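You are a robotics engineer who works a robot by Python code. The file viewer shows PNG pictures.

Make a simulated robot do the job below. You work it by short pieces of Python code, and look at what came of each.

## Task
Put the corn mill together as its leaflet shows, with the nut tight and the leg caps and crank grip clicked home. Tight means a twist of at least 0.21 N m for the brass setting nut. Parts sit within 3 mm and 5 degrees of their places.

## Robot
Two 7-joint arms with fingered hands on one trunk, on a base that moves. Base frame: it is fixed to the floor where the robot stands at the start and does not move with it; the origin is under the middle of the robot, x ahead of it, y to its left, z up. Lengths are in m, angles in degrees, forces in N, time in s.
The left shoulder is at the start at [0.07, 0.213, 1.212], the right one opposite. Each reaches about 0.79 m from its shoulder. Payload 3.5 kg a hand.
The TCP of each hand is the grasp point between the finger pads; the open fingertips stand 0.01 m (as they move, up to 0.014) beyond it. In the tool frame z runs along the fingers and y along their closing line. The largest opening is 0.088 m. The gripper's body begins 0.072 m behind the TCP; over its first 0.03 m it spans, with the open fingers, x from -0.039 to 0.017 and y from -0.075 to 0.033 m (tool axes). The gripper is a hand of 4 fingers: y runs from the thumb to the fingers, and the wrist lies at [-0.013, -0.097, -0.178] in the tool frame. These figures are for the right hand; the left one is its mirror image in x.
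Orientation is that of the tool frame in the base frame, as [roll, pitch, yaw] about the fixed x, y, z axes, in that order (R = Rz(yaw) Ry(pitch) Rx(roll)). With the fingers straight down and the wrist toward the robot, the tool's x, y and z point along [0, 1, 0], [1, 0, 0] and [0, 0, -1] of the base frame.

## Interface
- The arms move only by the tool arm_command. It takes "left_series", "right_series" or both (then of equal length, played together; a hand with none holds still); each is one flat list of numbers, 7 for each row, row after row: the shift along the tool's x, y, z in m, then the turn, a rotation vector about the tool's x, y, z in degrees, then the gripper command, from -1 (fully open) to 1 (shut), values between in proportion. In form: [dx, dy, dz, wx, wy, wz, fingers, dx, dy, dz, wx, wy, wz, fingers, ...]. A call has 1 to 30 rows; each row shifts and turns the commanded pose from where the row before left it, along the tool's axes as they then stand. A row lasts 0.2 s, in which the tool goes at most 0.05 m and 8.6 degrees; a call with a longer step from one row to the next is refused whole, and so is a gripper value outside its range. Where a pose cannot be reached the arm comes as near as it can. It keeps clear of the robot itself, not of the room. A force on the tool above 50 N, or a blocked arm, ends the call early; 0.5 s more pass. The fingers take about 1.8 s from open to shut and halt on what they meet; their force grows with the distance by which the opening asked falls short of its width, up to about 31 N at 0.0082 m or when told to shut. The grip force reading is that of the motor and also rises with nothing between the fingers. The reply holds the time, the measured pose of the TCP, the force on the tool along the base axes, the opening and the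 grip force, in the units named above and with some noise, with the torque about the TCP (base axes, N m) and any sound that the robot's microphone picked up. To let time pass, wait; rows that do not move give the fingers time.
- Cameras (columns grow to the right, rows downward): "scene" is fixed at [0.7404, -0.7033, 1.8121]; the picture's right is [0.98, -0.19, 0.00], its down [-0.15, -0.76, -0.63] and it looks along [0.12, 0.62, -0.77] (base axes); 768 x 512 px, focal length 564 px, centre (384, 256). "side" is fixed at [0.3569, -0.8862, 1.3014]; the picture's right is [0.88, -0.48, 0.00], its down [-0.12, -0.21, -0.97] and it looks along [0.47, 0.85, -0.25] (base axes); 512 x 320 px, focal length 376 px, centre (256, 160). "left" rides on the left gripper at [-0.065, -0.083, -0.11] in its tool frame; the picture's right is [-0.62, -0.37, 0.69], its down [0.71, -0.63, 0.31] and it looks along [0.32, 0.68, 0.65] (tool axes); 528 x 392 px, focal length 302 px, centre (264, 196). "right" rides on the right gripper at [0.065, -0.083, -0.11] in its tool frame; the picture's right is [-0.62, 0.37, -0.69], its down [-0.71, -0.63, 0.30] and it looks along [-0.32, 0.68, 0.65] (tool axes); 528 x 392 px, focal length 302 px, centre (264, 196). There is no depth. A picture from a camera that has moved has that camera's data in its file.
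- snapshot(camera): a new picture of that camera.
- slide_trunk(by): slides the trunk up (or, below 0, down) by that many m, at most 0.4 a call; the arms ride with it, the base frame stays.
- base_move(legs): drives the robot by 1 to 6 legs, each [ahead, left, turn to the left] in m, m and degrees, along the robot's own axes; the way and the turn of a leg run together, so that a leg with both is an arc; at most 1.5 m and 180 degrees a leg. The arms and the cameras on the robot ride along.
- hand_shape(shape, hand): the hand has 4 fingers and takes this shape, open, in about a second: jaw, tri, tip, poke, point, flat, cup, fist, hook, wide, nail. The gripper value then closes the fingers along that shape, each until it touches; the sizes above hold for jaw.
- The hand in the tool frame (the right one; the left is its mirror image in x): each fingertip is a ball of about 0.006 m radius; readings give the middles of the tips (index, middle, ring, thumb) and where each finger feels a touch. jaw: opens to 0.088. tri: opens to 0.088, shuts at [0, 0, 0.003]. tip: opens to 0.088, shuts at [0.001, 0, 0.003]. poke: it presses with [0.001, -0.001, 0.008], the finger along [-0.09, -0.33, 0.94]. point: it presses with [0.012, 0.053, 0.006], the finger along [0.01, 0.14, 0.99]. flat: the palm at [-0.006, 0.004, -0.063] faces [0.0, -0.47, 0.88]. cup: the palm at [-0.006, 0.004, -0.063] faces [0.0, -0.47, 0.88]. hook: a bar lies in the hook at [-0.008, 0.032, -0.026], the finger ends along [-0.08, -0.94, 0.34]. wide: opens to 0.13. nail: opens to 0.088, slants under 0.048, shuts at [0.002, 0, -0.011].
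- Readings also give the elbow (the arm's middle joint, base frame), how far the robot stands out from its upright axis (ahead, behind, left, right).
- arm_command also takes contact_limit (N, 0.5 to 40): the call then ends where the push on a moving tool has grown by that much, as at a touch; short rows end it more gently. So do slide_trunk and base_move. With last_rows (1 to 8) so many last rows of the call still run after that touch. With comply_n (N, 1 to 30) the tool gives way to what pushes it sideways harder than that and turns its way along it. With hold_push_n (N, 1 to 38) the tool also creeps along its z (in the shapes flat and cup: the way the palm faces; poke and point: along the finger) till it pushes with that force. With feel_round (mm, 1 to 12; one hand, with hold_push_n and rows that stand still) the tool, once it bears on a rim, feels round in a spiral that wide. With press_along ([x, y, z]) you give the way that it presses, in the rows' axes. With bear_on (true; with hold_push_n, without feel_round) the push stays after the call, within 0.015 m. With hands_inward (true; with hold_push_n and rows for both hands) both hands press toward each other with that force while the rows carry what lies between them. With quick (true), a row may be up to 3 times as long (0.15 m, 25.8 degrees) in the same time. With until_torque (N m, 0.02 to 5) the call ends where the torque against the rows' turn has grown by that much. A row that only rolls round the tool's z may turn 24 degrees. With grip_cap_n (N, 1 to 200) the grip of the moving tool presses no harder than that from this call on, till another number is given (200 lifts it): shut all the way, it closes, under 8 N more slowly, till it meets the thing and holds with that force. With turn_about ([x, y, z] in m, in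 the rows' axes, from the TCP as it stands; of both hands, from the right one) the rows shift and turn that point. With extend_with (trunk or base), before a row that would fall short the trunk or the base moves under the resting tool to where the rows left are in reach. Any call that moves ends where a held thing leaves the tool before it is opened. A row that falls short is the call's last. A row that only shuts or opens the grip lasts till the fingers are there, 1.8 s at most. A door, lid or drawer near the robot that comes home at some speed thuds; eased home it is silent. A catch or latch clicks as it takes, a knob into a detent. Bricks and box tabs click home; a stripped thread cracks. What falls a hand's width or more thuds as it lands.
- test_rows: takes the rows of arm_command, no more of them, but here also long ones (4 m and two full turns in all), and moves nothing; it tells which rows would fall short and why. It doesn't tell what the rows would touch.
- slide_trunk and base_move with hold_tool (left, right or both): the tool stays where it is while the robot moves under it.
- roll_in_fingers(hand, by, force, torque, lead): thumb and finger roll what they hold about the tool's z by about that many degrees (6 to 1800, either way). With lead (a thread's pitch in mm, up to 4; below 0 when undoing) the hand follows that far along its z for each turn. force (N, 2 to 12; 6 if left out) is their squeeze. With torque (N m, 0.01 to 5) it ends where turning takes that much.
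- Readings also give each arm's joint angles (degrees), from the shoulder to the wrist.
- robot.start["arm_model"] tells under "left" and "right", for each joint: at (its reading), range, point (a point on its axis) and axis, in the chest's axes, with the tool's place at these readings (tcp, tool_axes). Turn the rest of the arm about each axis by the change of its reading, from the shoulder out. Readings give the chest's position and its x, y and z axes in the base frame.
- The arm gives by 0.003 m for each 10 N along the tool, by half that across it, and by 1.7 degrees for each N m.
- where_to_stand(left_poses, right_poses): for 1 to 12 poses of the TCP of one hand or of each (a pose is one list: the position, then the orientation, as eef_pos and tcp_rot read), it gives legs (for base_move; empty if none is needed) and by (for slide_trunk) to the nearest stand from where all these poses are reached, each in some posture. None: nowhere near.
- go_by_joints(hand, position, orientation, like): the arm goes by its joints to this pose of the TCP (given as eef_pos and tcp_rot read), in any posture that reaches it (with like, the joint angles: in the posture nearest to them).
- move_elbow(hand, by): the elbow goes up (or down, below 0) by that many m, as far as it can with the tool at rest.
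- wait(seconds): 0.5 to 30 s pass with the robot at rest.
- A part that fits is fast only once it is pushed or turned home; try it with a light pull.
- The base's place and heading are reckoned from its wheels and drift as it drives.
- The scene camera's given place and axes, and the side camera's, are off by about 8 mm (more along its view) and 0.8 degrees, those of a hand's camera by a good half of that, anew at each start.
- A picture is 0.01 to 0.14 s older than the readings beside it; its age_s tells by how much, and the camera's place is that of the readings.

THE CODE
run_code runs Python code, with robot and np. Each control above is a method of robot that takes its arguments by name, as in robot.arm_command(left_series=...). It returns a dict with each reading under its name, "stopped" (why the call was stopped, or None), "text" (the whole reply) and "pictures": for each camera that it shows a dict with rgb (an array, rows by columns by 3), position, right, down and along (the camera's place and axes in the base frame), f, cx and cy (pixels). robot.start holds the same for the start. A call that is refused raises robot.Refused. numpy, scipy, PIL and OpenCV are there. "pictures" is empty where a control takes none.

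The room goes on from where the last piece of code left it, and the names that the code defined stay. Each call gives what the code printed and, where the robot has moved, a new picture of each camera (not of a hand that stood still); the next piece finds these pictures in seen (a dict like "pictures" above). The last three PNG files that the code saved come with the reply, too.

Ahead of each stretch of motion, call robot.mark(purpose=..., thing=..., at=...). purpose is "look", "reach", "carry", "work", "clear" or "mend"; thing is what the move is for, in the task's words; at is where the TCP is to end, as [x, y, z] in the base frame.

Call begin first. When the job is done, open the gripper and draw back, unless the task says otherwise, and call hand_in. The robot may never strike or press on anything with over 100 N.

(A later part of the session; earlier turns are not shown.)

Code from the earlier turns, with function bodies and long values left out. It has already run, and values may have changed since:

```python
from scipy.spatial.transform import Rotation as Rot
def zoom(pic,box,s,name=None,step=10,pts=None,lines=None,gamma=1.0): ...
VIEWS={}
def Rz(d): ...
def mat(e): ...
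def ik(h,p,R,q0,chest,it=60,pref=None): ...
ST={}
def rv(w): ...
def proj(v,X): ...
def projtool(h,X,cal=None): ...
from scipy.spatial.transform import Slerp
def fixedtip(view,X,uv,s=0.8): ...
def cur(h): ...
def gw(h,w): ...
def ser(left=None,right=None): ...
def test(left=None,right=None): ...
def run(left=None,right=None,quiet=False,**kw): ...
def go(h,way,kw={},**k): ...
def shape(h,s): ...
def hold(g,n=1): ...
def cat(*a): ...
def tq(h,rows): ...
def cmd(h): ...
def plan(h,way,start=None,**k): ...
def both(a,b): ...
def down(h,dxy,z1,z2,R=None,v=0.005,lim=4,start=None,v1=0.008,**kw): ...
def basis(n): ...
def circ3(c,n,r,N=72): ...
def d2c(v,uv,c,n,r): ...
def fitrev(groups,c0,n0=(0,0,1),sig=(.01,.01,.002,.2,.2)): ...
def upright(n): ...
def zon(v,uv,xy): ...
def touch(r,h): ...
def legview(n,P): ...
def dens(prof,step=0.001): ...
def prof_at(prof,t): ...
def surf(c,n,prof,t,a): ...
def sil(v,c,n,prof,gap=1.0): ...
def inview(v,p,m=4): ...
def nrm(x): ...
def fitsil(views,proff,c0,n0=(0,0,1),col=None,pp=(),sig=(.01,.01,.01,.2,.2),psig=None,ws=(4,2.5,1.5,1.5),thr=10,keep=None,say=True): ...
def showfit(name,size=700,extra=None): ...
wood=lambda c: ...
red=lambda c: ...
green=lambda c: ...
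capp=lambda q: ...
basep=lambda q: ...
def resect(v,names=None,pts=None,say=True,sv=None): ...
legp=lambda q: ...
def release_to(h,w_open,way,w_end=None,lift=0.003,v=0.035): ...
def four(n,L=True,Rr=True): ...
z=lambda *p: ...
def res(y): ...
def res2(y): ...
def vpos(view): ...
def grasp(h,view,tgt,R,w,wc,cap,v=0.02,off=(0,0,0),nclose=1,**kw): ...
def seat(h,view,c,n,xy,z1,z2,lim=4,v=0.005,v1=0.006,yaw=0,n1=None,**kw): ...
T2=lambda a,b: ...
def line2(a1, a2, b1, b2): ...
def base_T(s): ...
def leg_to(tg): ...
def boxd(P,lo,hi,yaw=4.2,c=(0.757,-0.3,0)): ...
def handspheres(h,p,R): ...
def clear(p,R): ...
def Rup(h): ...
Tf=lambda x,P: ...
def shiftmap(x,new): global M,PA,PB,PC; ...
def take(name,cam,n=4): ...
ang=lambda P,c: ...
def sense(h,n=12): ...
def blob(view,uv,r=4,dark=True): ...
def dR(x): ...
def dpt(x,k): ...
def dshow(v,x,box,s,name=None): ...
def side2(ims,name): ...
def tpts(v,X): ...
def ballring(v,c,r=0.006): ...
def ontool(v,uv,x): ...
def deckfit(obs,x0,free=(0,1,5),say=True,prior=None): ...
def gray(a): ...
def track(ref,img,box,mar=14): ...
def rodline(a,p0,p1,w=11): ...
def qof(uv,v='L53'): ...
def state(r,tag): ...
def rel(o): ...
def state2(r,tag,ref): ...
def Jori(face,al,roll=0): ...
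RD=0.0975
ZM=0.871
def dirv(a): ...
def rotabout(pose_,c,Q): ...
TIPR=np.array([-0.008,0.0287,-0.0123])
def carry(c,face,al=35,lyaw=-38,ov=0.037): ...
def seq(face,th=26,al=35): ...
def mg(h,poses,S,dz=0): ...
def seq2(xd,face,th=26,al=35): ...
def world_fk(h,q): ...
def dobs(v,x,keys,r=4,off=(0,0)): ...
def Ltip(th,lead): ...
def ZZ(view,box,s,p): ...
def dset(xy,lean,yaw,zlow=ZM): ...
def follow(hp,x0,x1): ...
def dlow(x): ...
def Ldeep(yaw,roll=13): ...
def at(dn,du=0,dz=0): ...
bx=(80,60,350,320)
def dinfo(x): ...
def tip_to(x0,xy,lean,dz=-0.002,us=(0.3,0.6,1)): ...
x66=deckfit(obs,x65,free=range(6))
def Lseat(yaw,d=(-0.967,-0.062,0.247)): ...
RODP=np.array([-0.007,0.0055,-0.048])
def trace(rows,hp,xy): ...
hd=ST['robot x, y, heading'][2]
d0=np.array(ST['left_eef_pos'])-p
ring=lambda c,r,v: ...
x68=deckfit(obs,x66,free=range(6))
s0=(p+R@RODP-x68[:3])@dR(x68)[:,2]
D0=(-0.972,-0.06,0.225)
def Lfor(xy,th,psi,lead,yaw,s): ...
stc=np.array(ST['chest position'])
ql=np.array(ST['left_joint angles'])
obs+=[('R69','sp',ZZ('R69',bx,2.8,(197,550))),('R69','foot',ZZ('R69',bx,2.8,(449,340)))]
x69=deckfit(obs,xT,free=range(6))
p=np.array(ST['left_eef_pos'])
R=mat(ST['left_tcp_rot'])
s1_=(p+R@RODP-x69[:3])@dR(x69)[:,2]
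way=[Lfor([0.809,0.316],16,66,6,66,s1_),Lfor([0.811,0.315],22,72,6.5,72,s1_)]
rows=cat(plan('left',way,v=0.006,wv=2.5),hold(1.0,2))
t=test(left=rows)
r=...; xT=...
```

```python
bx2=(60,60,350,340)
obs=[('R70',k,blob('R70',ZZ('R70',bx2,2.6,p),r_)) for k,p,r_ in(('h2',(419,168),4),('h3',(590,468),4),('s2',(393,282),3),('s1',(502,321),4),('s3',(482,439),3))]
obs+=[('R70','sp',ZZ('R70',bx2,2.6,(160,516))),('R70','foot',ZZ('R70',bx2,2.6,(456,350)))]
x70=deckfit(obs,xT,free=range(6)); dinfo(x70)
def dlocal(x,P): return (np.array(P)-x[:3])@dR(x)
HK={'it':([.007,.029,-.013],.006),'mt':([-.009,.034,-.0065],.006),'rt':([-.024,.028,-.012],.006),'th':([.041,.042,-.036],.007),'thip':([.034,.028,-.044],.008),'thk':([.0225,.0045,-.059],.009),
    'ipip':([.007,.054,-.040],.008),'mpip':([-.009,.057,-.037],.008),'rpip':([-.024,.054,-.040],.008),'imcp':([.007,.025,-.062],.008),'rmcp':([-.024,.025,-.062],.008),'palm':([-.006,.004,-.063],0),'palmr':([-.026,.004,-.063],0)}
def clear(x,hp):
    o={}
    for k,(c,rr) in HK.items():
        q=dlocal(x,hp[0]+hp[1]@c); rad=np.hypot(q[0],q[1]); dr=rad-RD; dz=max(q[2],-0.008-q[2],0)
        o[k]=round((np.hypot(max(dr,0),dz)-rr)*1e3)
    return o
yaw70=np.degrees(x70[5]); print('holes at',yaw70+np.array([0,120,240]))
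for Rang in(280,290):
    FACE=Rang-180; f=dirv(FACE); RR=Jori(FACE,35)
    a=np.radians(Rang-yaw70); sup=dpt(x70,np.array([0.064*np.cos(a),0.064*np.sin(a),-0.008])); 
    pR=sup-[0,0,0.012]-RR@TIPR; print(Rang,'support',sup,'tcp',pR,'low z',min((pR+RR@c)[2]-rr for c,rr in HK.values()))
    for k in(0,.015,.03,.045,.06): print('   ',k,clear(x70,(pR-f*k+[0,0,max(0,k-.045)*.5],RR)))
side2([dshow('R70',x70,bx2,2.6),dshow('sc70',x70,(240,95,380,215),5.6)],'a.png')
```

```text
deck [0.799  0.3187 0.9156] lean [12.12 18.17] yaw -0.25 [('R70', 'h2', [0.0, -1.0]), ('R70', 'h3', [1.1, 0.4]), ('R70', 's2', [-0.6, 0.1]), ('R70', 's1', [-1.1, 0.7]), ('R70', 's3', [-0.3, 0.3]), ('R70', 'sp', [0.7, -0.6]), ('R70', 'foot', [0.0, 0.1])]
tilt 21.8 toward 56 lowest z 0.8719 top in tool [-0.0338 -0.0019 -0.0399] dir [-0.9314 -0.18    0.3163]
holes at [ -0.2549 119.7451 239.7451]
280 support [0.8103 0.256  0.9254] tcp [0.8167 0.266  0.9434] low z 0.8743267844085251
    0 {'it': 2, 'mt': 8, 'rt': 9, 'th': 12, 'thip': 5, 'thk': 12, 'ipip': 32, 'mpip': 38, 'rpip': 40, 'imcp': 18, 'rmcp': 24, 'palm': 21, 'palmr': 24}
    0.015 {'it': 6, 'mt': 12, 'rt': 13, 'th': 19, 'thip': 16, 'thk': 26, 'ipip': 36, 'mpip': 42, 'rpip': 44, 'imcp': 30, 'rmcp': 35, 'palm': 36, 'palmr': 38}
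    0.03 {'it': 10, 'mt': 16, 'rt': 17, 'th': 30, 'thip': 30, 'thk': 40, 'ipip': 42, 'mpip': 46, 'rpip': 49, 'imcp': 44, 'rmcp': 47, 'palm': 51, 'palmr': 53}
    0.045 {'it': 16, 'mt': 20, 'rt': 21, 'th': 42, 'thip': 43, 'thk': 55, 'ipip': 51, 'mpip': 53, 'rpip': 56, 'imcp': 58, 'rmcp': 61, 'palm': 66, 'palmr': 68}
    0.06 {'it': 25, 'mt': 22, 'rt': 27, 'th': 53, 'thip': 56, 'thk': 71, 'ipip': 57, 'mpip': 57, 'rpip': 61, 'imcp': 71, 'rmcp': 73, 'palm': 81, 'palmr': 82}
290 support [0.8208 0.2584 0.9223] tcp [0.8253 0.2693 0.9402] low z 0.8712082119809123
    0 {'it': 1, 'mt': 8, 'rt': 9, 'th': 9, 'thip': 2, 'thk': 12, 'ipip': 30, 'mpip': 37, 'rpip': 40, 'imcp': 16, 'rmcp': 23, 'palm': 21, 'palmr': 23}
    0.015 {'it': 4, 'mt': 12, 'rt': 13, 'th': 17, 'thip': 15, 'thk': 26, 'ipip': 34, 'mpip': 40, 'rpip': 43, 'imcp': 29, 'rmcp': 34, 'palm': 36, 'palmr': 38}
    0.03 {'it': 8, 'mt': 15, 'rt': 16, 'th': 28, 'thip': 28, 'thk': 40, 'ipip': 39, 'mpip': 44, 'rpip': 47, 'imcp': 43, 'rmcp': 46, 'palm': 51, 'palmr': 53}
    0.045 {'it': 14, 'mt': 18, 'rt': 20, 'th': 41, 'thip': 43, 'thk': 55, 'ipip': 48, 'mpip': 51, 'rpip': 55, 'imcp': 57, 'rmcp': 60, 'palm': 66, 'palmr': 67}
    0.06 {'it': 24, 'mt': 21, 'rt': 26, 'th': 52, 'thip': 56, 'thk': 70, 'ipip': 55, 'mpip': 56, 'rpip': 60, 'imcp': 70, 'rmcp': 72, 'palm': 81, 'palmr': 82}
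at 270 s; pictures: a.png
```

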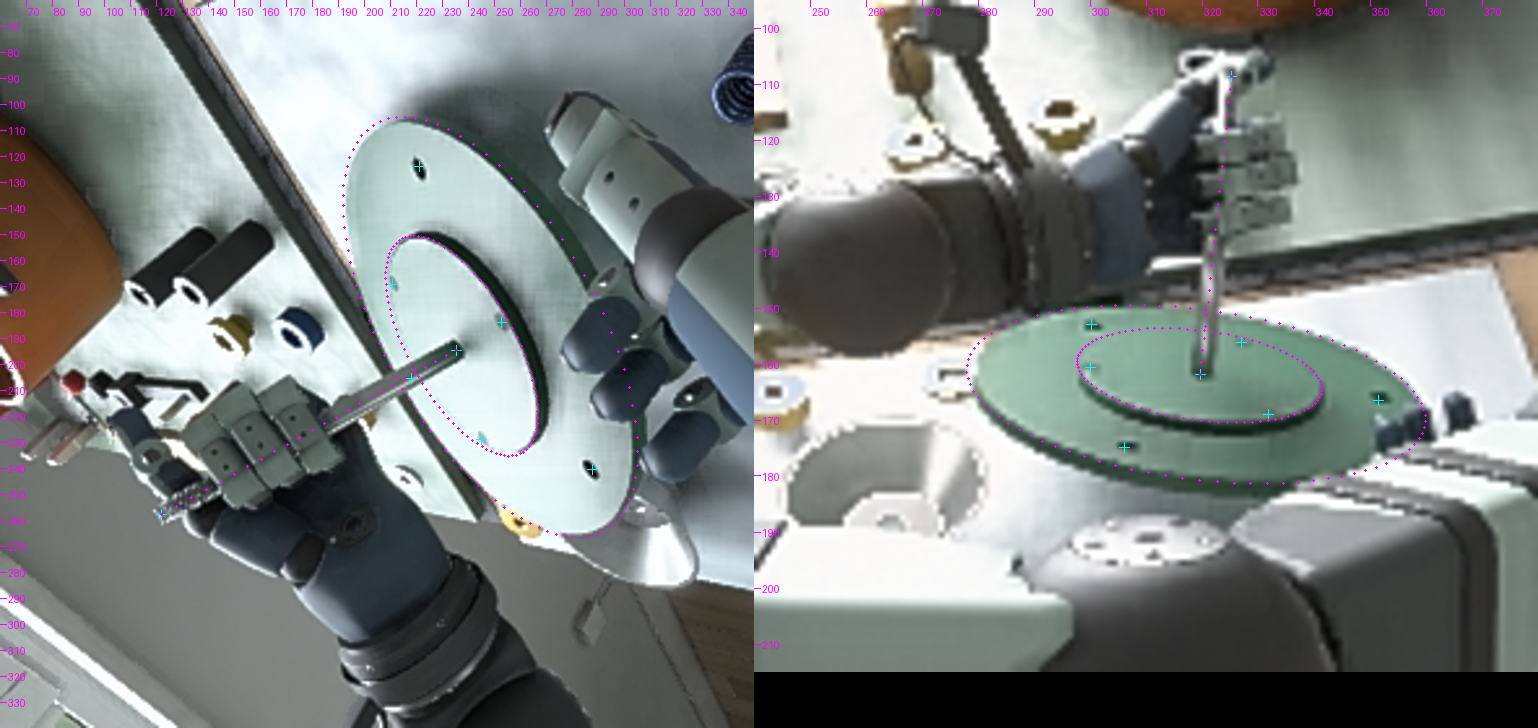

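```python
def Lfor2(xy,th,psi,thh,psih,yaw,s):
    x=dset(xy,th*dirv(psi)[:2],0,ZM-0.001); Q=Rot.from_rotvec(np.cross([0,0,1.],dirv(psih))*np.radians(thh)).as_matrix(); Rh=Q@Lseat(yaw,D0)
    return (x[:3]+dR(x)[:,2]*s-Rh@RODP,Rh)
print('check',Lfor2(x70[:2],21.8,56,28.5,72,72,s1_)[0],cmd('left')[0])
wayL=[Lfor2([0.801,0.316],26,69,33,84,84,s1_),Lfor2([0.803,0.314],30,82,37,96,94,s1_)]
xT=dset([0.803,0.314],30*dirv(82)[:2],3)
FACE=108; f=dirv(FACE); RR=Jori(FACE,35)
def Rseat(x,gap=0.012,rad=0.064):
    a=np.radians(FACE+180)-x[5]; n=dR(x)[:,2]; c=x[:3]-n*0.008; d=-f-n*(-f@n)/n[2]*np.array([0,0,1.])/1; d=np.r_[-f[:2],(f[:2]@n[:2])/n[2]]; d/=np.linalg.norm(d)
    return c+d*rad-[0,0,gap]-RR@TIPR
pR=Rseat(xT); pre=pR-f*0.07+[0,0,0.03]; print(pR,pre,clear(xT,(pre,RR)),clear(x70,(pre,RR)),'low',min((pR+RR@c)[2]-rr for c,rr in HK.values()))
a,b=both(dict(way=wayL,v=0.006,wv=2.8),dict(way=[(pre,RR)],v=0.012)); t=test(left=a,right=b)
if 'every row' in t['text']:
    robot.mark(purpose='work',thing='deck plate',at=wayL[-1][0].tolist())
    r=run(left=cat(a,hold(1.0,2)),right=cat(b,hold(-1.0,2))); touch(r,'left'); print(r.get('left_mean force'))
    four('71')
    side2([dshow('R71',xT,(0,0,528,392),1.7),dshow('sd71',xT,(130,110,270,215),5.5)],'a.png')
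```

```text
check [0.8664 0.3342 1.02  ] [0.8683 0.3354 1.0202]
[0.8249 0.2668 0.9672] [0.8465 0.2002 0.9972] {'it': 35, 'mt': 28, 'rt': 36, 'th': 59, 'thip': 66, 'thk': 85, 'ipip': 60, 'mpip': 59, 'rpip': 63, 'imcp': 82, 'rmcp': 83, 'palm': 96, 'palmr': 97} {'it': 46, 'mt': 36, 'rt': 44, 'th': 65, 'thip': 75, 'thk': 96, 'ipip': 57, 'mpip': 53, 'rpip': 57, 'imcp': 88, 'rmcp': 87, 'palm': 106, 'palmr': 106} low 0.8981668541495772
TEST every row is in reach
left fingertips at the last pose, as now bent (base frame): [[0.802, 0.359, 1.021], [0.807, 0.35, 1.01], [0.807, 0.339, 1.0], [0.812, 0.415, 1.015]]
right fingertips at the last pose, as now bent (base frame): [[0.856, 0.192, 0.968], [0.841, 0.192, 0.965], [0.827, 0.183, 0.97], [0.895, 0.184, 0.953]]
t 273.9 stopped None
  > left joints allow a turn about the tool's z of: [180.0, -200.0]
  > right joints allow a turn about the tool's z of: [60.0, -130.0]
  left [0.8588, 0.3687, 1.026] [-73.0, 48.2, -64.9] F [1.0, 1.2, -5.3] T [0.7, -0.5, -0.09] w 0.0 g 31.1 q [66.9, 9.0, 70.8, 77.3, -52.4, 80.0, 12.6] el [0.4882, 0.4145, 1.1191]
   cam-tcp [0.859  0.3698 1.0253] [-72.84  48.2  -64.91]
t 273.9 stopped None
  > left joints allow a turn about the tool's z of: [180.0, -200.0]
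  > right joints allow a turn about the tool's z of: [60.0, -130.0]
  right [0.8462, 0.1992, 0.9964] [-83.0, 0.2, 18.3] F [-0.1, 0.2, -0.8] T [0.03, 0.01, -0.01] w 0.04 g 0.0 q [88.2, 48.6, 61.7, 81.9, 8.6, -40.6, 65.0] el [0.7348, -0.1866, 1.2263]
   cam-tcp [0.8455 0.2008 0.9959] [-83.08   0.38  18.25]
[[-0.0062, -0.0021, -0.0569], [0.0088, -0.0013, -0.0568], [0.0226, -0.0042, -0.0612], [-0.0332, 0.0437, -0.0368]] ['left_touch: [[-0.0058, -0.0018, -0.0504], [0.0081, 0.0009, -0.0542], [0.0247, 0.014, -0.0569], -]']
[0.95, 1.29, -5.23]
at 274 s; pictures: scene, right, left, side, a.png
```

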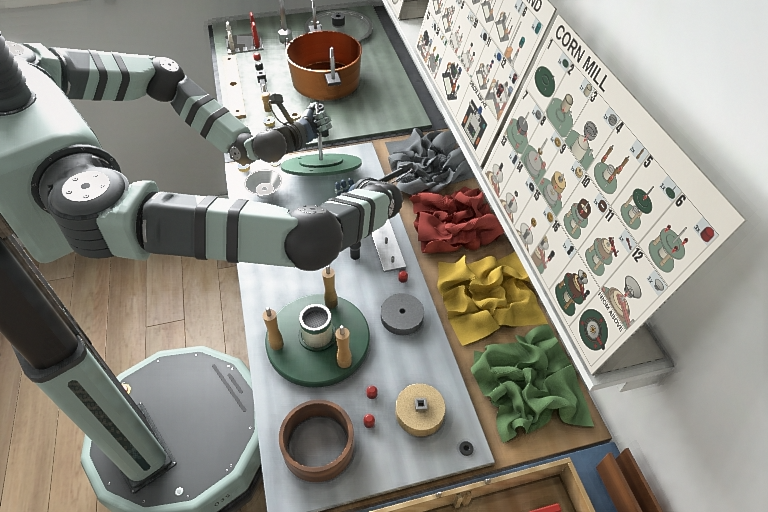

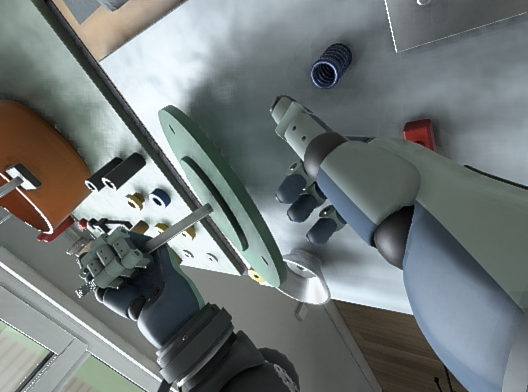

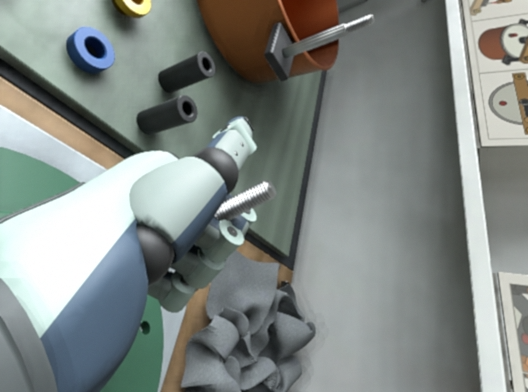

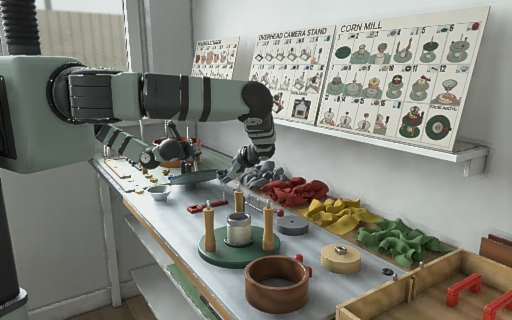

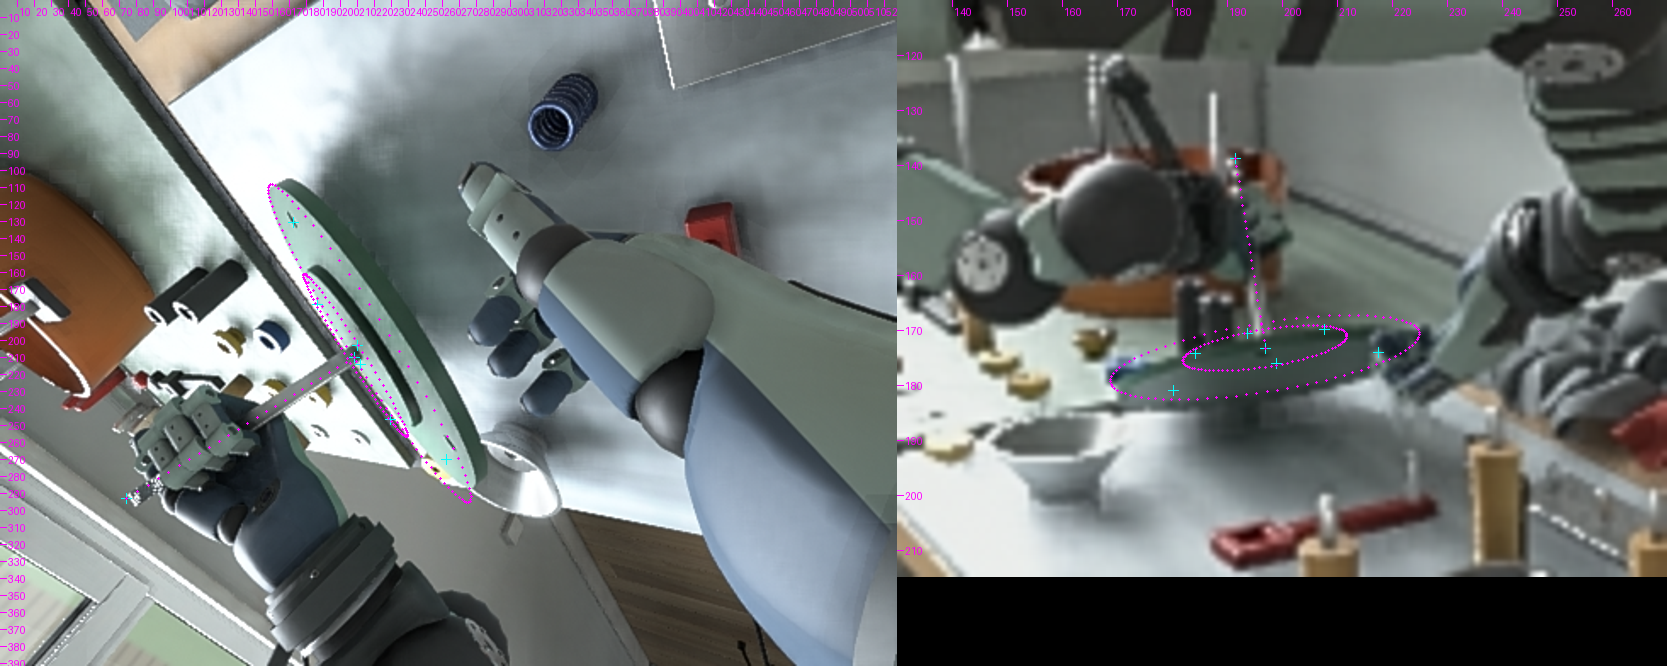

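```python
side2([dshow('R71',xT,(60,90,300,310),3.6),dshow('sc71',xT,(265,95,375,190),6.4)],'a.png')
dshow('L71',xT,(0,130,300,392),3,'b.png')
```

```text
at 274 s; pictures: a.png, b.png
```

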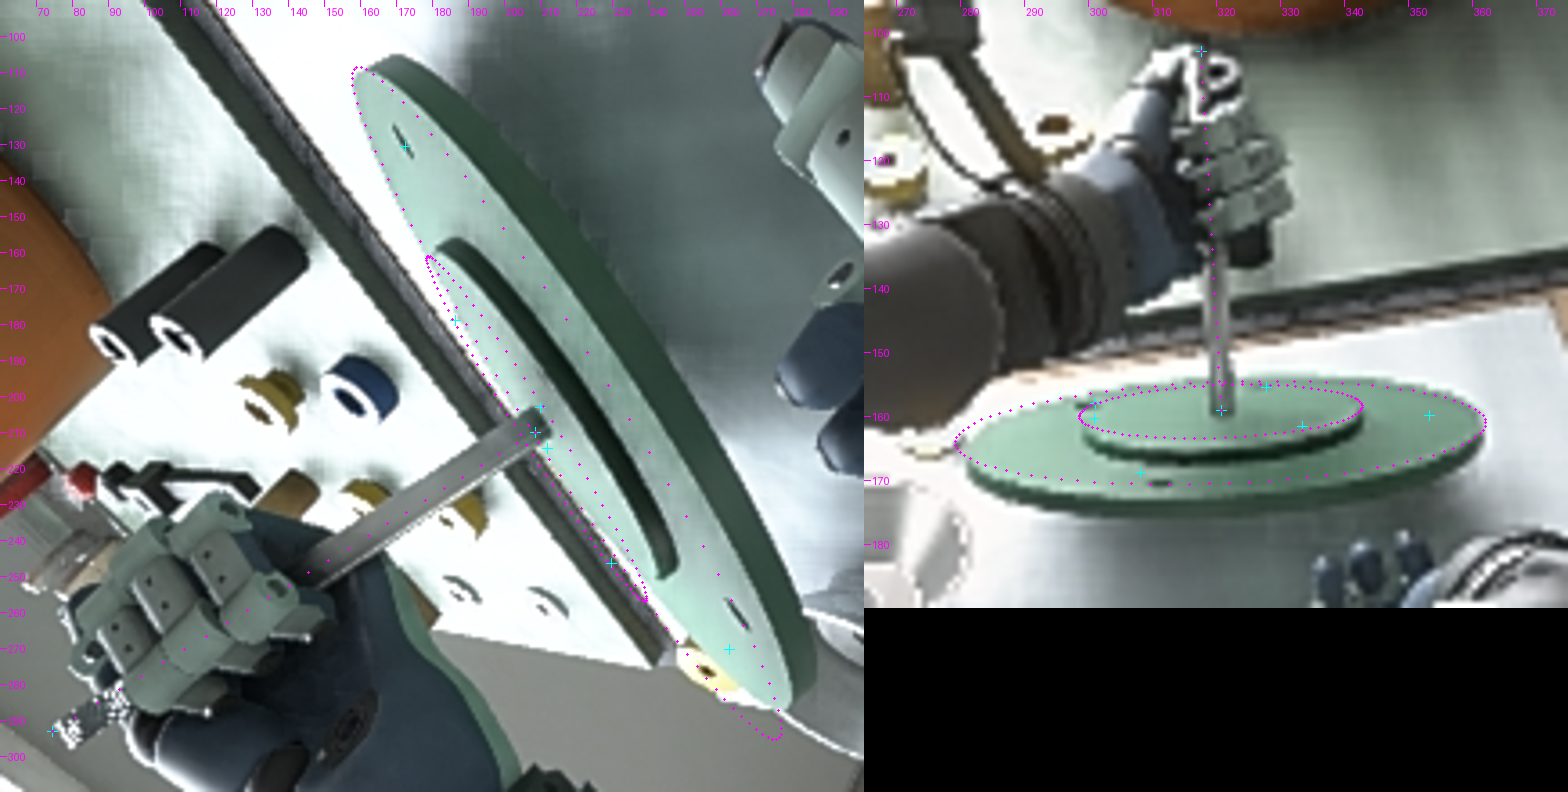

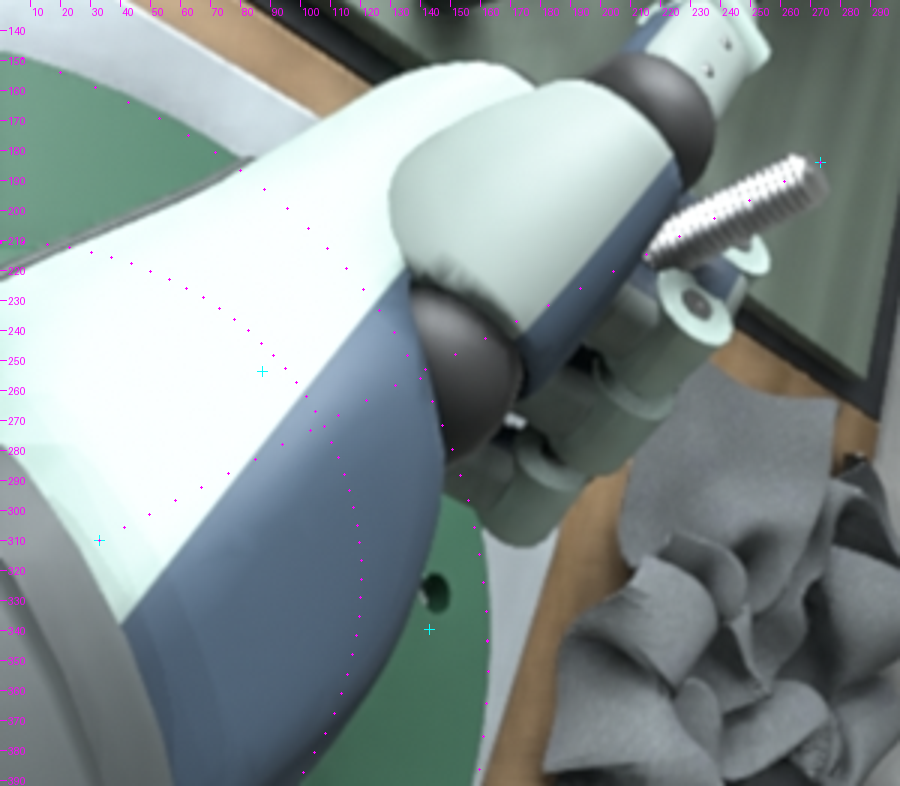

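```python
b1=(60,90,300,310); b2=(265,95,375,190); b3=(0,130,300,392)
obs=[('R71',k,ZZ('R71',b1,3.6,p)) for k,p in(('h2',(402,140)),('h3',(737,614)),('foot',(540,420)),('sp',(62,735)))]
obs+=[('sc71','h3',ZZ('sc71',b2,6.4,(296,483))),('L71','h2',ZZ('L71',b3,3,(434,593))),('L71','sp',ZZ('L71',b3,3,(810,175)))]
x71=deckfit(obs,xT,free=range(6)); dinfo(x71)
FACE=112; f=dirv(FACE); RR=Jori(FACE,35); pR=Rseat(x71,gap=0.013,rad=0.066); print(pR,'low',min((pR+RR@c)[2]-rr for c,rr in HK.values()))
way=[(pR-f*0.04+[0,0,0.006],RR),(pR,RR)]
for w in way: print(clear(x71,w))
rows=plan('right',way,v=0.009,wv=3); t=test(right=rows)
if min(clear(x71,way[-1]).values())>=2 and 'every row' in t['text']:
    robot.mark(purpose='reach',thing='deck plate',at=pR.tolist())
    r=run(right=rows,contact_limit=3); touch(r,'right')
    four('72')
    side2([dshow('R72',x71,(0,0,528,392),1.7),dshow('sd72',x71,(130,110,270,215),5.5)],'a.png')
```

```text
deck [0.804  0.3153 0.9238] lean [ 3.3  27.86] yaw 7.5 [('R71', 'h2', [-1.2, -0.5]), ('R71', 'h3', [-0.4, 0.9]), ('R71', 'foot', [-0.9, 0.7]), ('R71', 'sp', [0.1, -0.4]), ('sc71', 'h3', [0.0, 0.1]), ('L71', 'h2', [-0.6, -0.1]), ('L71', 'sp', [-0.4, 0.3])]
tilt 28.1 toward 83 lowest z 0.8709 top in tool [-0.0324 -0.0017 -0.0398] dir [-0.9242 -0.2051  0.3223]
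[0.8301 0.2672 0.9617] low 0.8926404093749364
{'it': 14, 'mt': 18, 'rt': 20, 'th': 38, 'thip': 40, 'thk': 53, 'ipip': 49, 'mpip': 52, 'rpip': 55, 'imcp': 56, 'rmcp': 59, 'palm': 64, 'palmr': 67}
{'it': 3, 'mt': 7, 'rt': 8, 'th': 17, 'thip': 10, 'thk': 13, 'ipip': 35, 'mpip': 40, 'rpip': 42, 'imcp': 24, 'rmcp': 30, 'palm': 25, 'palmr': 29}
TEST every row is in reach
right fingertips at the last pose, as now bent (base frame): [[0.84, 0.26, 0.933], [0.825, 0.259, 0.93], [0.811, 0.249, 0.935], [0.879, 0.254, 0.918]]
t 277.7 stopped None
  > right joints allow a turn about the tool's z of: [40.0, -110.0]
  right [0.8289, 0.2676, 0.9613] [-83.1, 0.0, 22.2] F [-0.7, -0.1, -0.7] T [-0.03, -0.02, 0.03] w 0.04 g 0.0 q [81.9, 35.1, 63.3, 70.4, 5.9, -41.3, 65.6] el [0.7441, -0.1209, 1.1986]
   cam-tcp [0.8292 0.2686 0.9608] [-83.05   0.15  22.09]
[[0.0066, 0.0279, -0.0142], [-0.0081, 0.0306, -0.0094], [-0.0238, 0.0257, -0.013], [0.0409, 0.039, -0.0355]] []
at 278 s; pictures: scene, right, side, a.png
```

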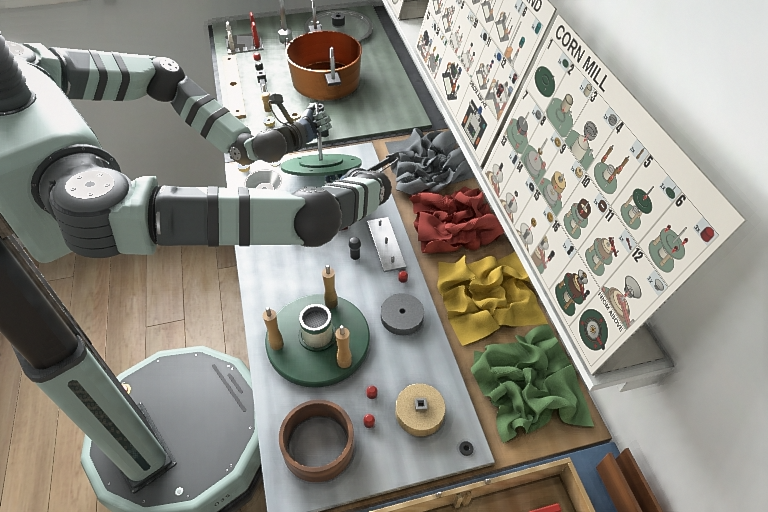

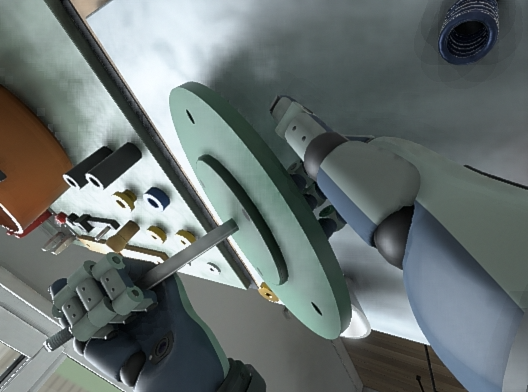

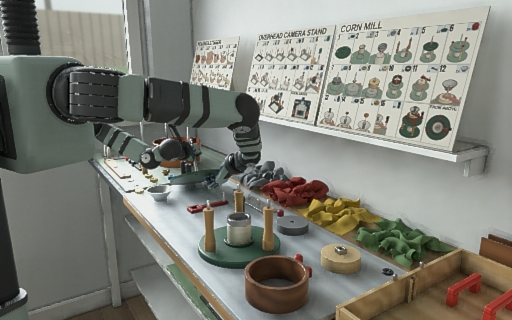

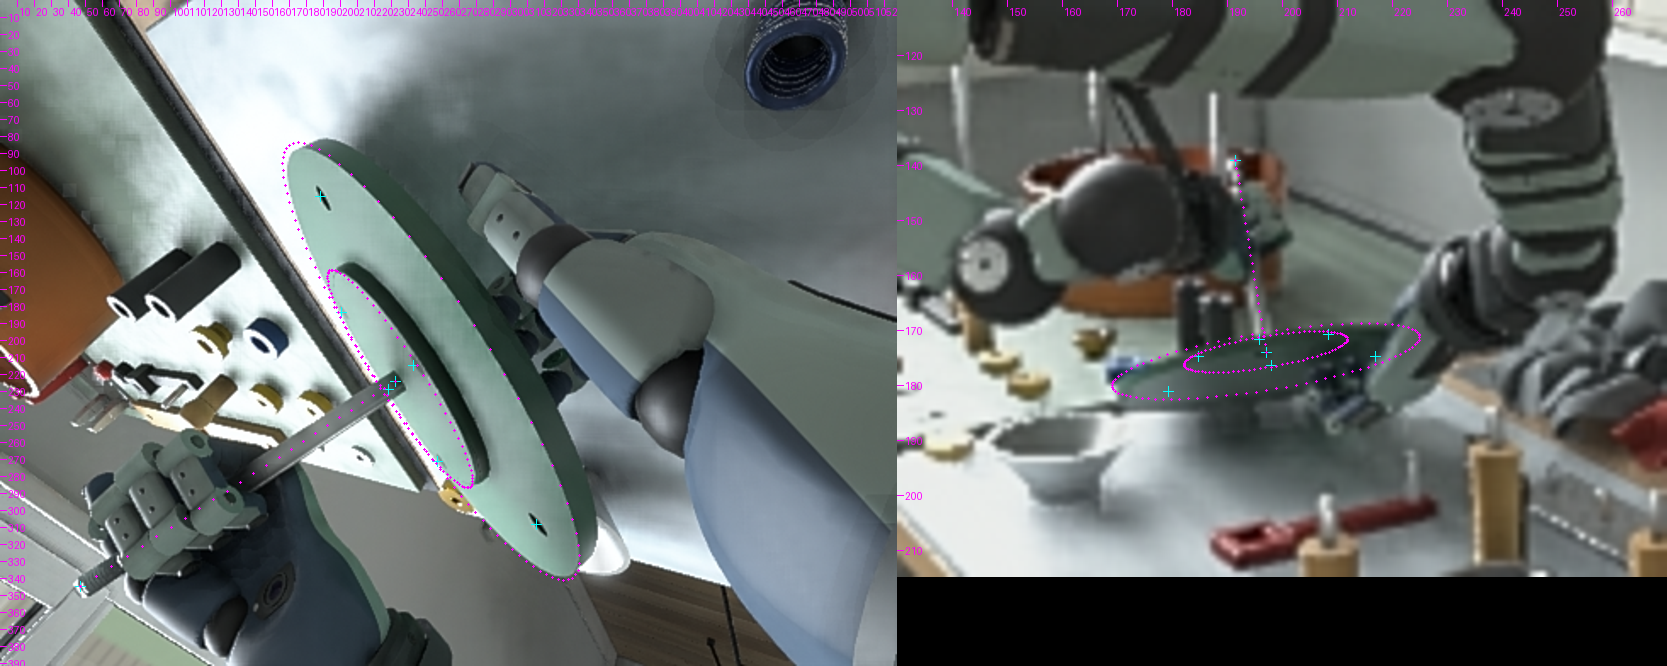

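```python
bq=(0,0,528,392)
obs=[('R72',k,blob('R72',proj('R72',dpt(x71,k))+(1.5,1),6)) for k in('h2','h3')]
obs+=[('R72','sp',ZZ('R72',bq,1.7,(82,589)))]
x72=deckfit(obs+[('sc71','h3',ZZ('sc71',b2,6.4,(296,483))),('L71','h2',ZZ('L71',b3,3,(434,593))),('L71','sp',ZZ('L71',b3,3,(810,175)))],x71,free=range(6),prior=np.r_[.002,.002,.002,.02,.02,.03]); dinfo(x72)
TIPR=np.array([-0.0085,0.027,-0.0135])
hpL=cmd('left'); hpR=cmd('right'); B0=hpR[0]+hpR[1]@TIPR; bl=dlocal(x72,B0); print('ball in deck frame',bl,np.hypot(*bl[:2]),np.degrees(np.arctan2(bl[1],bl[0])+x72[5]))
pL=np.array(ST['left_eef_pos']); sL=(pL+mat(ST['left_tcp_rot'])@RODP-x72[:3])@dR(x72)[:,2]; errL=hpL[0]-pL; print('s',sL,'cmd-actual',errL)
def level(u,rise,lyaw1=87):
    x=x72.copy(); x[3:5]*=(1-u); k=(np.hypot(*bl[:2])+u*(0.062-np.hypot(*bl[:2])))/np.hypot(*bl[:2])
    b=np.r_[bl[:2]*k,-0.008-0.005]; Bw=B0+[0,0,rise]; x[:3]=Bw-dR(x)@b
    Rrig=dR(x)@dR(x72).T@hpL[1]; Rnat=dR(x)@Rz(-np.degrees(x[5]))@Lseat(lyaw1,(-0.970,-0.04,0.24))
    Rh=Slerp([0,1],Rot.from_matrix([Rrig,Rnat]))([min(1,u*1.3)]).as_matrix()[0]
    return x,(x[:3]+dR(x)[:,2]*(sL-0.002*u)-Rh@RODP+errL*(1-u),Rh),(hpR[0]+[0,0,rise],hpR[1])
gap=(-0.013-bl[2])/dR(x72)[2,2]; print('gap',gap)
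LV=[level(u,gap+0.001+rz) for u,rz in((0.0,0),(0.15,0.002),(0.4,0.008),(0.7,0.018),(1,0.03))]
for x,l,rr in LV: print(np.round(x[:3],4),'low %.4f'%dlow(x),l[0],clear(x,rr))
```

```text
deck [0.8037 0.3147 0.9242] lean [ 3.22 27.91] yaw 7.76 [('R72', 'h2', [-1.4, -0.0]), ('R72', 'h3', [-0.8, 0.7]), ('R72', 'sp', [-0.4, -0.2]), ('sc71', 'h3', [-0.0, 0.2]), ('L71', 'h2', [-0.9, 0.2]), ('L71', 'sp', [-0.6, 0.4])]
tilt 28.1 toward 83 lowest z 0.8712 top in tool [-0.0323 -0.0021 -0.0397] dir [-0.9245 -0.2079  0.3194]
ball in deck frame [ 0.0144 -0.0602 -0.0189] 0.06189060100107364 -68.8245277682919
s 0.10799194279893243 cmd-actual [0.0004 0.0004 0.0003]
gap 0.006682423343572705
[0.8033 0.312  0.9267] low 0.8737 [0.8578 0.3647 1.0301] {'it': -3, 'mt': 1, 'rt': 3, 'th': 11, 'thip': 4, 'thk': 11, 'ipip': 30, 'mpip': 34, 'rpip': 36, 'imcp': 18, 'rmcp': 25, 'palm': 22, 'palmr': 25}
[0.8034 0.3129 0.9327] low 0.8859 [0.857  0.3564 1.0393] {'it': -3, 'mt': 2, 'rt': 2, 'th': 12, 'thip': 4, 'thk': 11, 'ipip': 30, 'mpip': 34, 'rpip': 36, 'imcp': 17, 'rmcp': 22, 'palm': 20, 'palmr': 23}
[0.8035 0.3138 0.9455] low 0.9096 [0.8555 0.3415 1.0557] {'it': -1, 'mt': 3, 'rt': 2, 'th': 13, 'thip': 4, 'thk': 10, 'ipip': 29, 'mpip': 33, 'rpip': 34, 'imcp': 14, 'rmcp': 18, 'palm': 19, 'palmr': 21}
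[0.8035 0.3137 0.9638] low 0.9416 [0.8534 0.3225 1.0751] {'it': 0, 'mt': 4, 'rt': 1, 'th': 15, 'thip': 3, 'thk': 9, 'ipip': 29, 'mpip': 32, 'rpip': 31, 'imcp': 11, 'rmcp': 13, 'palm': 18, 'palmr': 20}
[0.8033 0.3124 0.984 ] low 0.9760 [0.8512 0.3044 1.0949] {'it': 1, 'mt': 5, 'rt': 0, 'th': 16, 'thip': 2, 'thk': 8, 'ipip': 27, 'mpip': 30, 'rpip': 27, 'imcp': 8, 'rmcp': 9, 'palm': 17, 'palmr': 18}
at 278 s; pictures: scene, side
```

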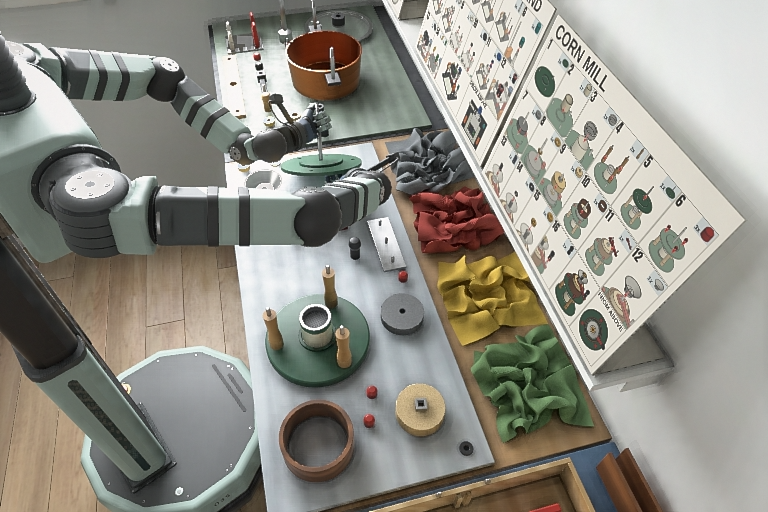

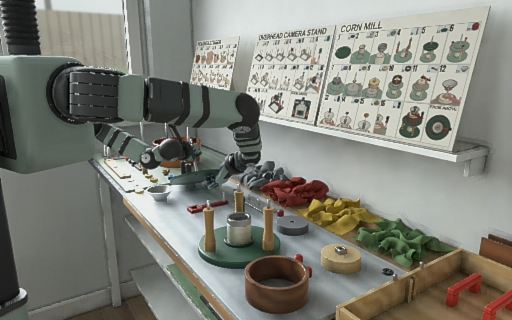

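```python
def torows(start,poses,g):
    pp,RP=start; rows=[]
    for p,R in poses:
        rows.append(np.r_[RP.T@(p-pp),np.degrees(Rot.from_matrix(RP.T@R).as_rotvec()),g]); pp,RP=p,R
    return np.array(rows)
def ease(N):
    w=np.ones(N); w[0]=w[-1]=.3; w[1]=w[-2]=.65
    if N>9: w[2]=w[-3]=.88
    return np.cumsum(w)/w.sum()
us=ease(15); seqs=[level(u,gap-0.001+0.03*u**1.5) for u in us]
PL=[hpL,hpL]+[s[1] for s in seqs]; PR=[(hpR[0]+[0,0,(gap-.001)*k],hpR[1]) for k in(.5,1)]+[s[2] for s in seqs]
a=cat(torows(hpL,PL,1.0),hold(1.0,3)); b=cat(torows(hpR,PR,-1.0),hold(-1.0,3)); t=test(left=a,right=b)
if 'every row' in t['text']:
    robot.mark(purpose='carry',thing='deck plate',at=PL[-1][0].tolist())
    r=run(left=a,right=b); touch(r,'left'); touch(r,'right'); print(r.get('left_mean force'),r.get('right_mean force'))
    four('73'); xT=seqs[-1][0]
    side2([dshow('R73',xT,(0,0,528,392),1.7),dshow('sd73',xT,(130,100,270,215),5.5)],'a.png')
    side2([dshow('sc73',xT,(250,80,400,200),5.5),dshow('L73',xT,(0,100,330,392),2.2)],'b.png')
```

```text
TEST every row is in reach
left fingertips at the last pose, as now bent (base frame): [[0.794, 0.306, 1.086], [0.798, 0.305, 1.071], [0.797, 0.302, 1.057], [0.81, 0.352, 1.115]]
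right fingertips at the last pose, as now bent (base frame): [[0.84, 0.259, 0.968], [0.825, 0.259, 0.966], [0.811, 0.249, 0.97], [0.879, 0.254, 0.954]]
t 281.9 stopped None
  > left joints allow a turn about the tool's z of: [70.0, -80.0]
  > right joints allow a turn about the tool's z of: [50.0, -120.0]
  left [0.85, 0.3039, 1.0953] [-12.3, 76.4, -15.4] F [-1.3, 1.5, -2.1] T [-0.07, -0.11, -0.13] w 0.0 g 31.0 q [92.3, -7.4, 31.2, 82.4, -56.3, 100.7, 11.2] el [0.5385, 0.3603, 1.231]
   cam-tcp [0.8508 0.3044 1.0936] [-12.3   76.35 -15.53]
t 281.9 stopped None
  > left joints allow a turn about the tool's z of: [70.0, -80.0]
  > right joints allow a turn about the tool's z of: [50.0, -120.0]
  right [0.8304, 0.265, 0.9955] [-83.2, 0.1, 22.1] F [0.8, -2.1, -6.6] T [-0.01, -0.01, -0.02] w 0.04 g 0.1 q [86.8, 37.7, 63.4, 75.4, 8.3, -40.4, 67.5] el [0.7477, -0.1315, 1.2226]
   cam-tcp [0.8294 0.266  0.9947] [-83.13   0.16  22.  ]
[[-0.006, -0.0011, -0.055], [0.0088, -0.0013, -0.0568], [0.023, -0.0034, -0.0626], [-0.041, 0.0409, -0.0356]] ['left_touch: [[-0.0041, 0.0026, -0.0523], [0.0095, 0.0011, -0.0553], [0.023, 0.0103, -0.0542], [-0.0274, 0.0112, -0.0479]]']
[[0.0058, 0.0277, -0.0141], [-0.0081, 0.0306, -0.0094], [-0.0237, 0.0254, -0.0136], [0.0413, 0.0411, -0.0346]] ['right_touch: [[0.0093, 0.0248, -0.0094], -, [-0.0247, 0.0224, -0.0121], -]']
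[-1.22, 2.15, -2.24] [1.22, -2.03, -6.33]
at 282 s; pictures: scene, right, left, side, a.png, b.png
```

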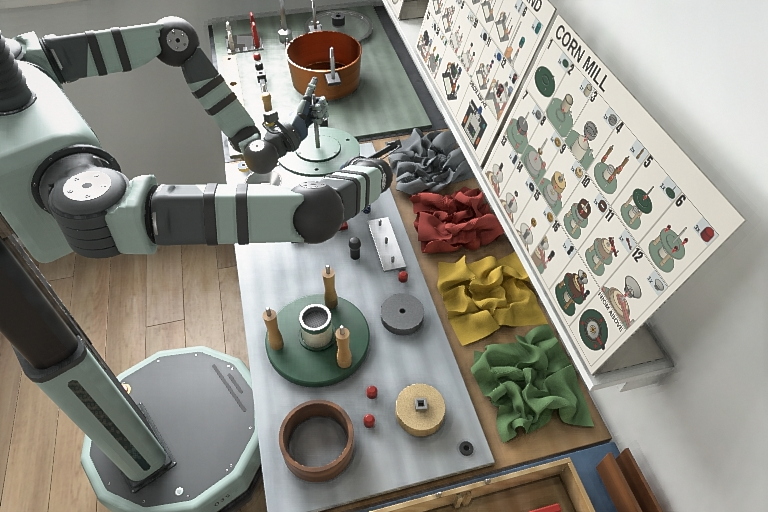

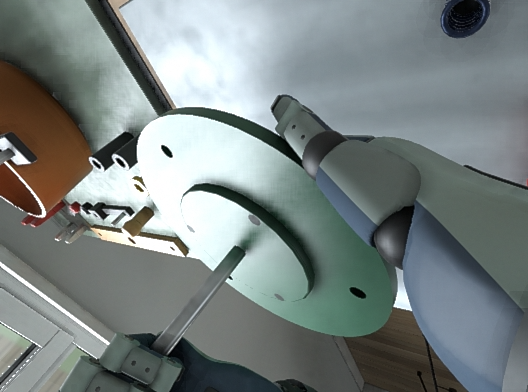

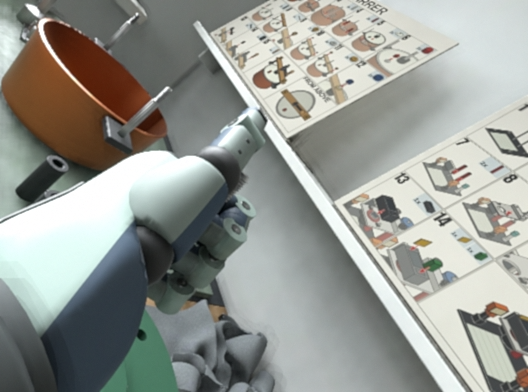

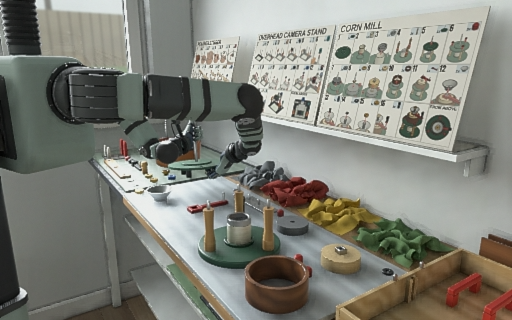

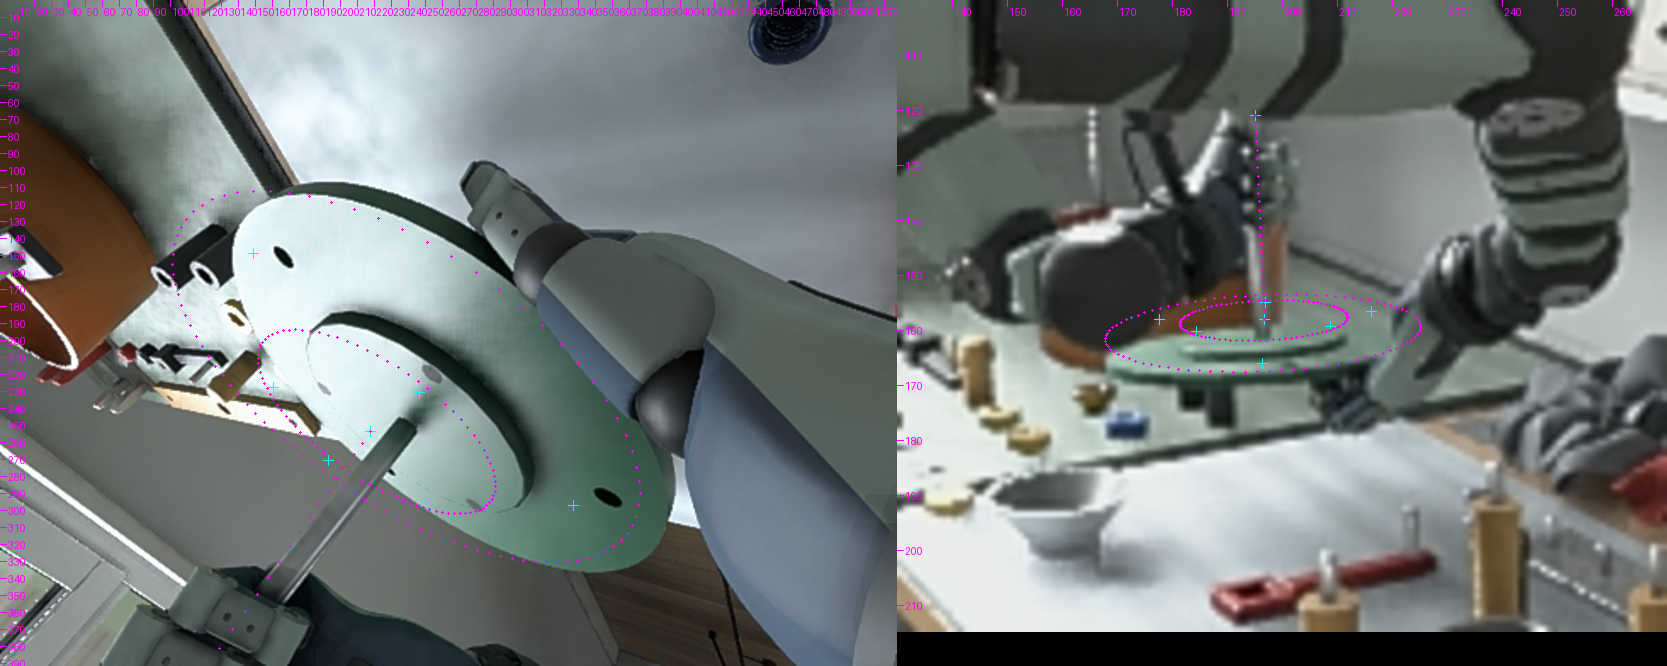

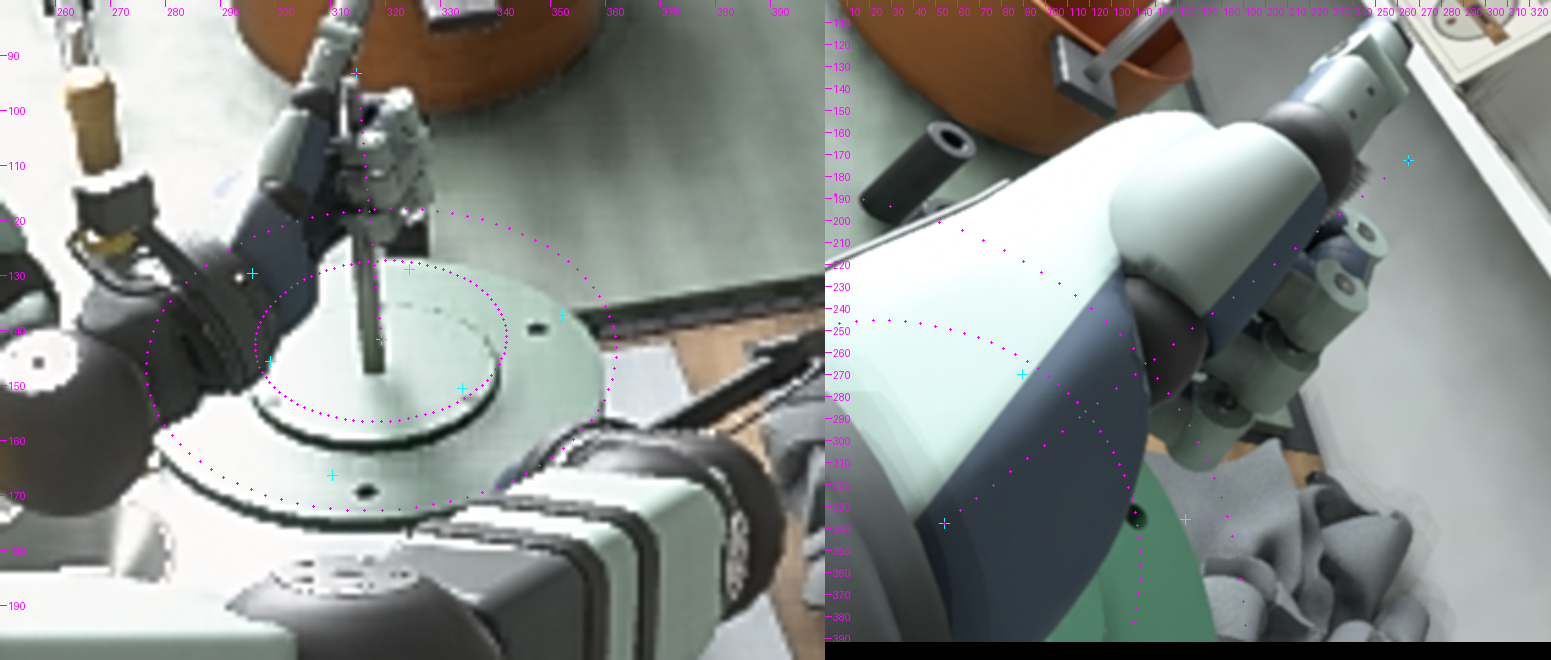

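```python
import inspect
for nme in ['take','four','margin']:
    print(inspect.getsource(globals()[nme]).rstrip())
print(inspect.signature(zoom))
side2([zoom(VIEWS['R73'],(0,0,528,392),1.6),zoom(VIEWS['L73'],(0,0,528,392),1.6)],'a.png')
side2([zoom(VIEWS['sc73'],(250,80,450,230),4),zoom(VIEWS['sd73'],(100,60,280,200),4.3)],'b.png')
zoom(VIEWS['sc73'],(0,0,768,512),1.6,'c.png')
```

```text
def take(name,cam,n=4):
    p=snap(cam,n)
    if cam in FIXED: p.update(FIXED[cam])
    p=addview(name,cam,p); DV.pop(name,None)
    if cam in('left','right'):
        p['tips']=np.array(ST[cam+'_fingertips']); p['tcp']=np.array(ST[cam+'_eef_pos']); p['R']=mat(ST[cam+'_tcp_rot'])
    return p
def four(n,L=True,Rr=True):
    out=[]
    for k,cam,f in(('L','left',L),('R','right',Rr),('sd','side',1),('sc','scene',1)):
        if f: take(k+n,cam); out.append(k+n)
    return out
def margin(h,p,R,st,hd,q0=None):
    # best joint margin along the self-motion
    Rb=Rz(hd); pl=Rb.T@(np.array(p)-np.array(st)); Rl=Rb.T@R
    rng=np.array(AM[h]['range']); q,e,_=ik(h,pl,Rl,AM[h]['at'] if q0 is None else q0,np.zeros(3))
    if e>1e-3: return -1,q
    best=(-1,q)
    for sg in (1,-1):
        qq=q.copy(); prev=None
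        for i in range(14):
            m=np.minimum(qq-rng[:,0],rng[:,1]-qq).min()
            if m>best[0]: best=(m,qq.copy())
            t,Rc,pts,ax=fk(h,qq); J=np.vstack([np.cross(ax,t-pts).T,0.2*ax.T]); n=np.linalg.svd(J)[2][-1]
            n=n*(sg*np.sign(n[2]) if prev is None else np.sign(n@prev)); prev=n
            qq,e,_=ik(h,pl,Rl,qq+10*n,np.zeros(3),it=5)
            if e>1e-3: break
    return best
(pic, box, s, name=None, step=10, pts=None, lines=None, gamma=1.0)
at 282 s; pictures: a.png, b.png, c.png
```

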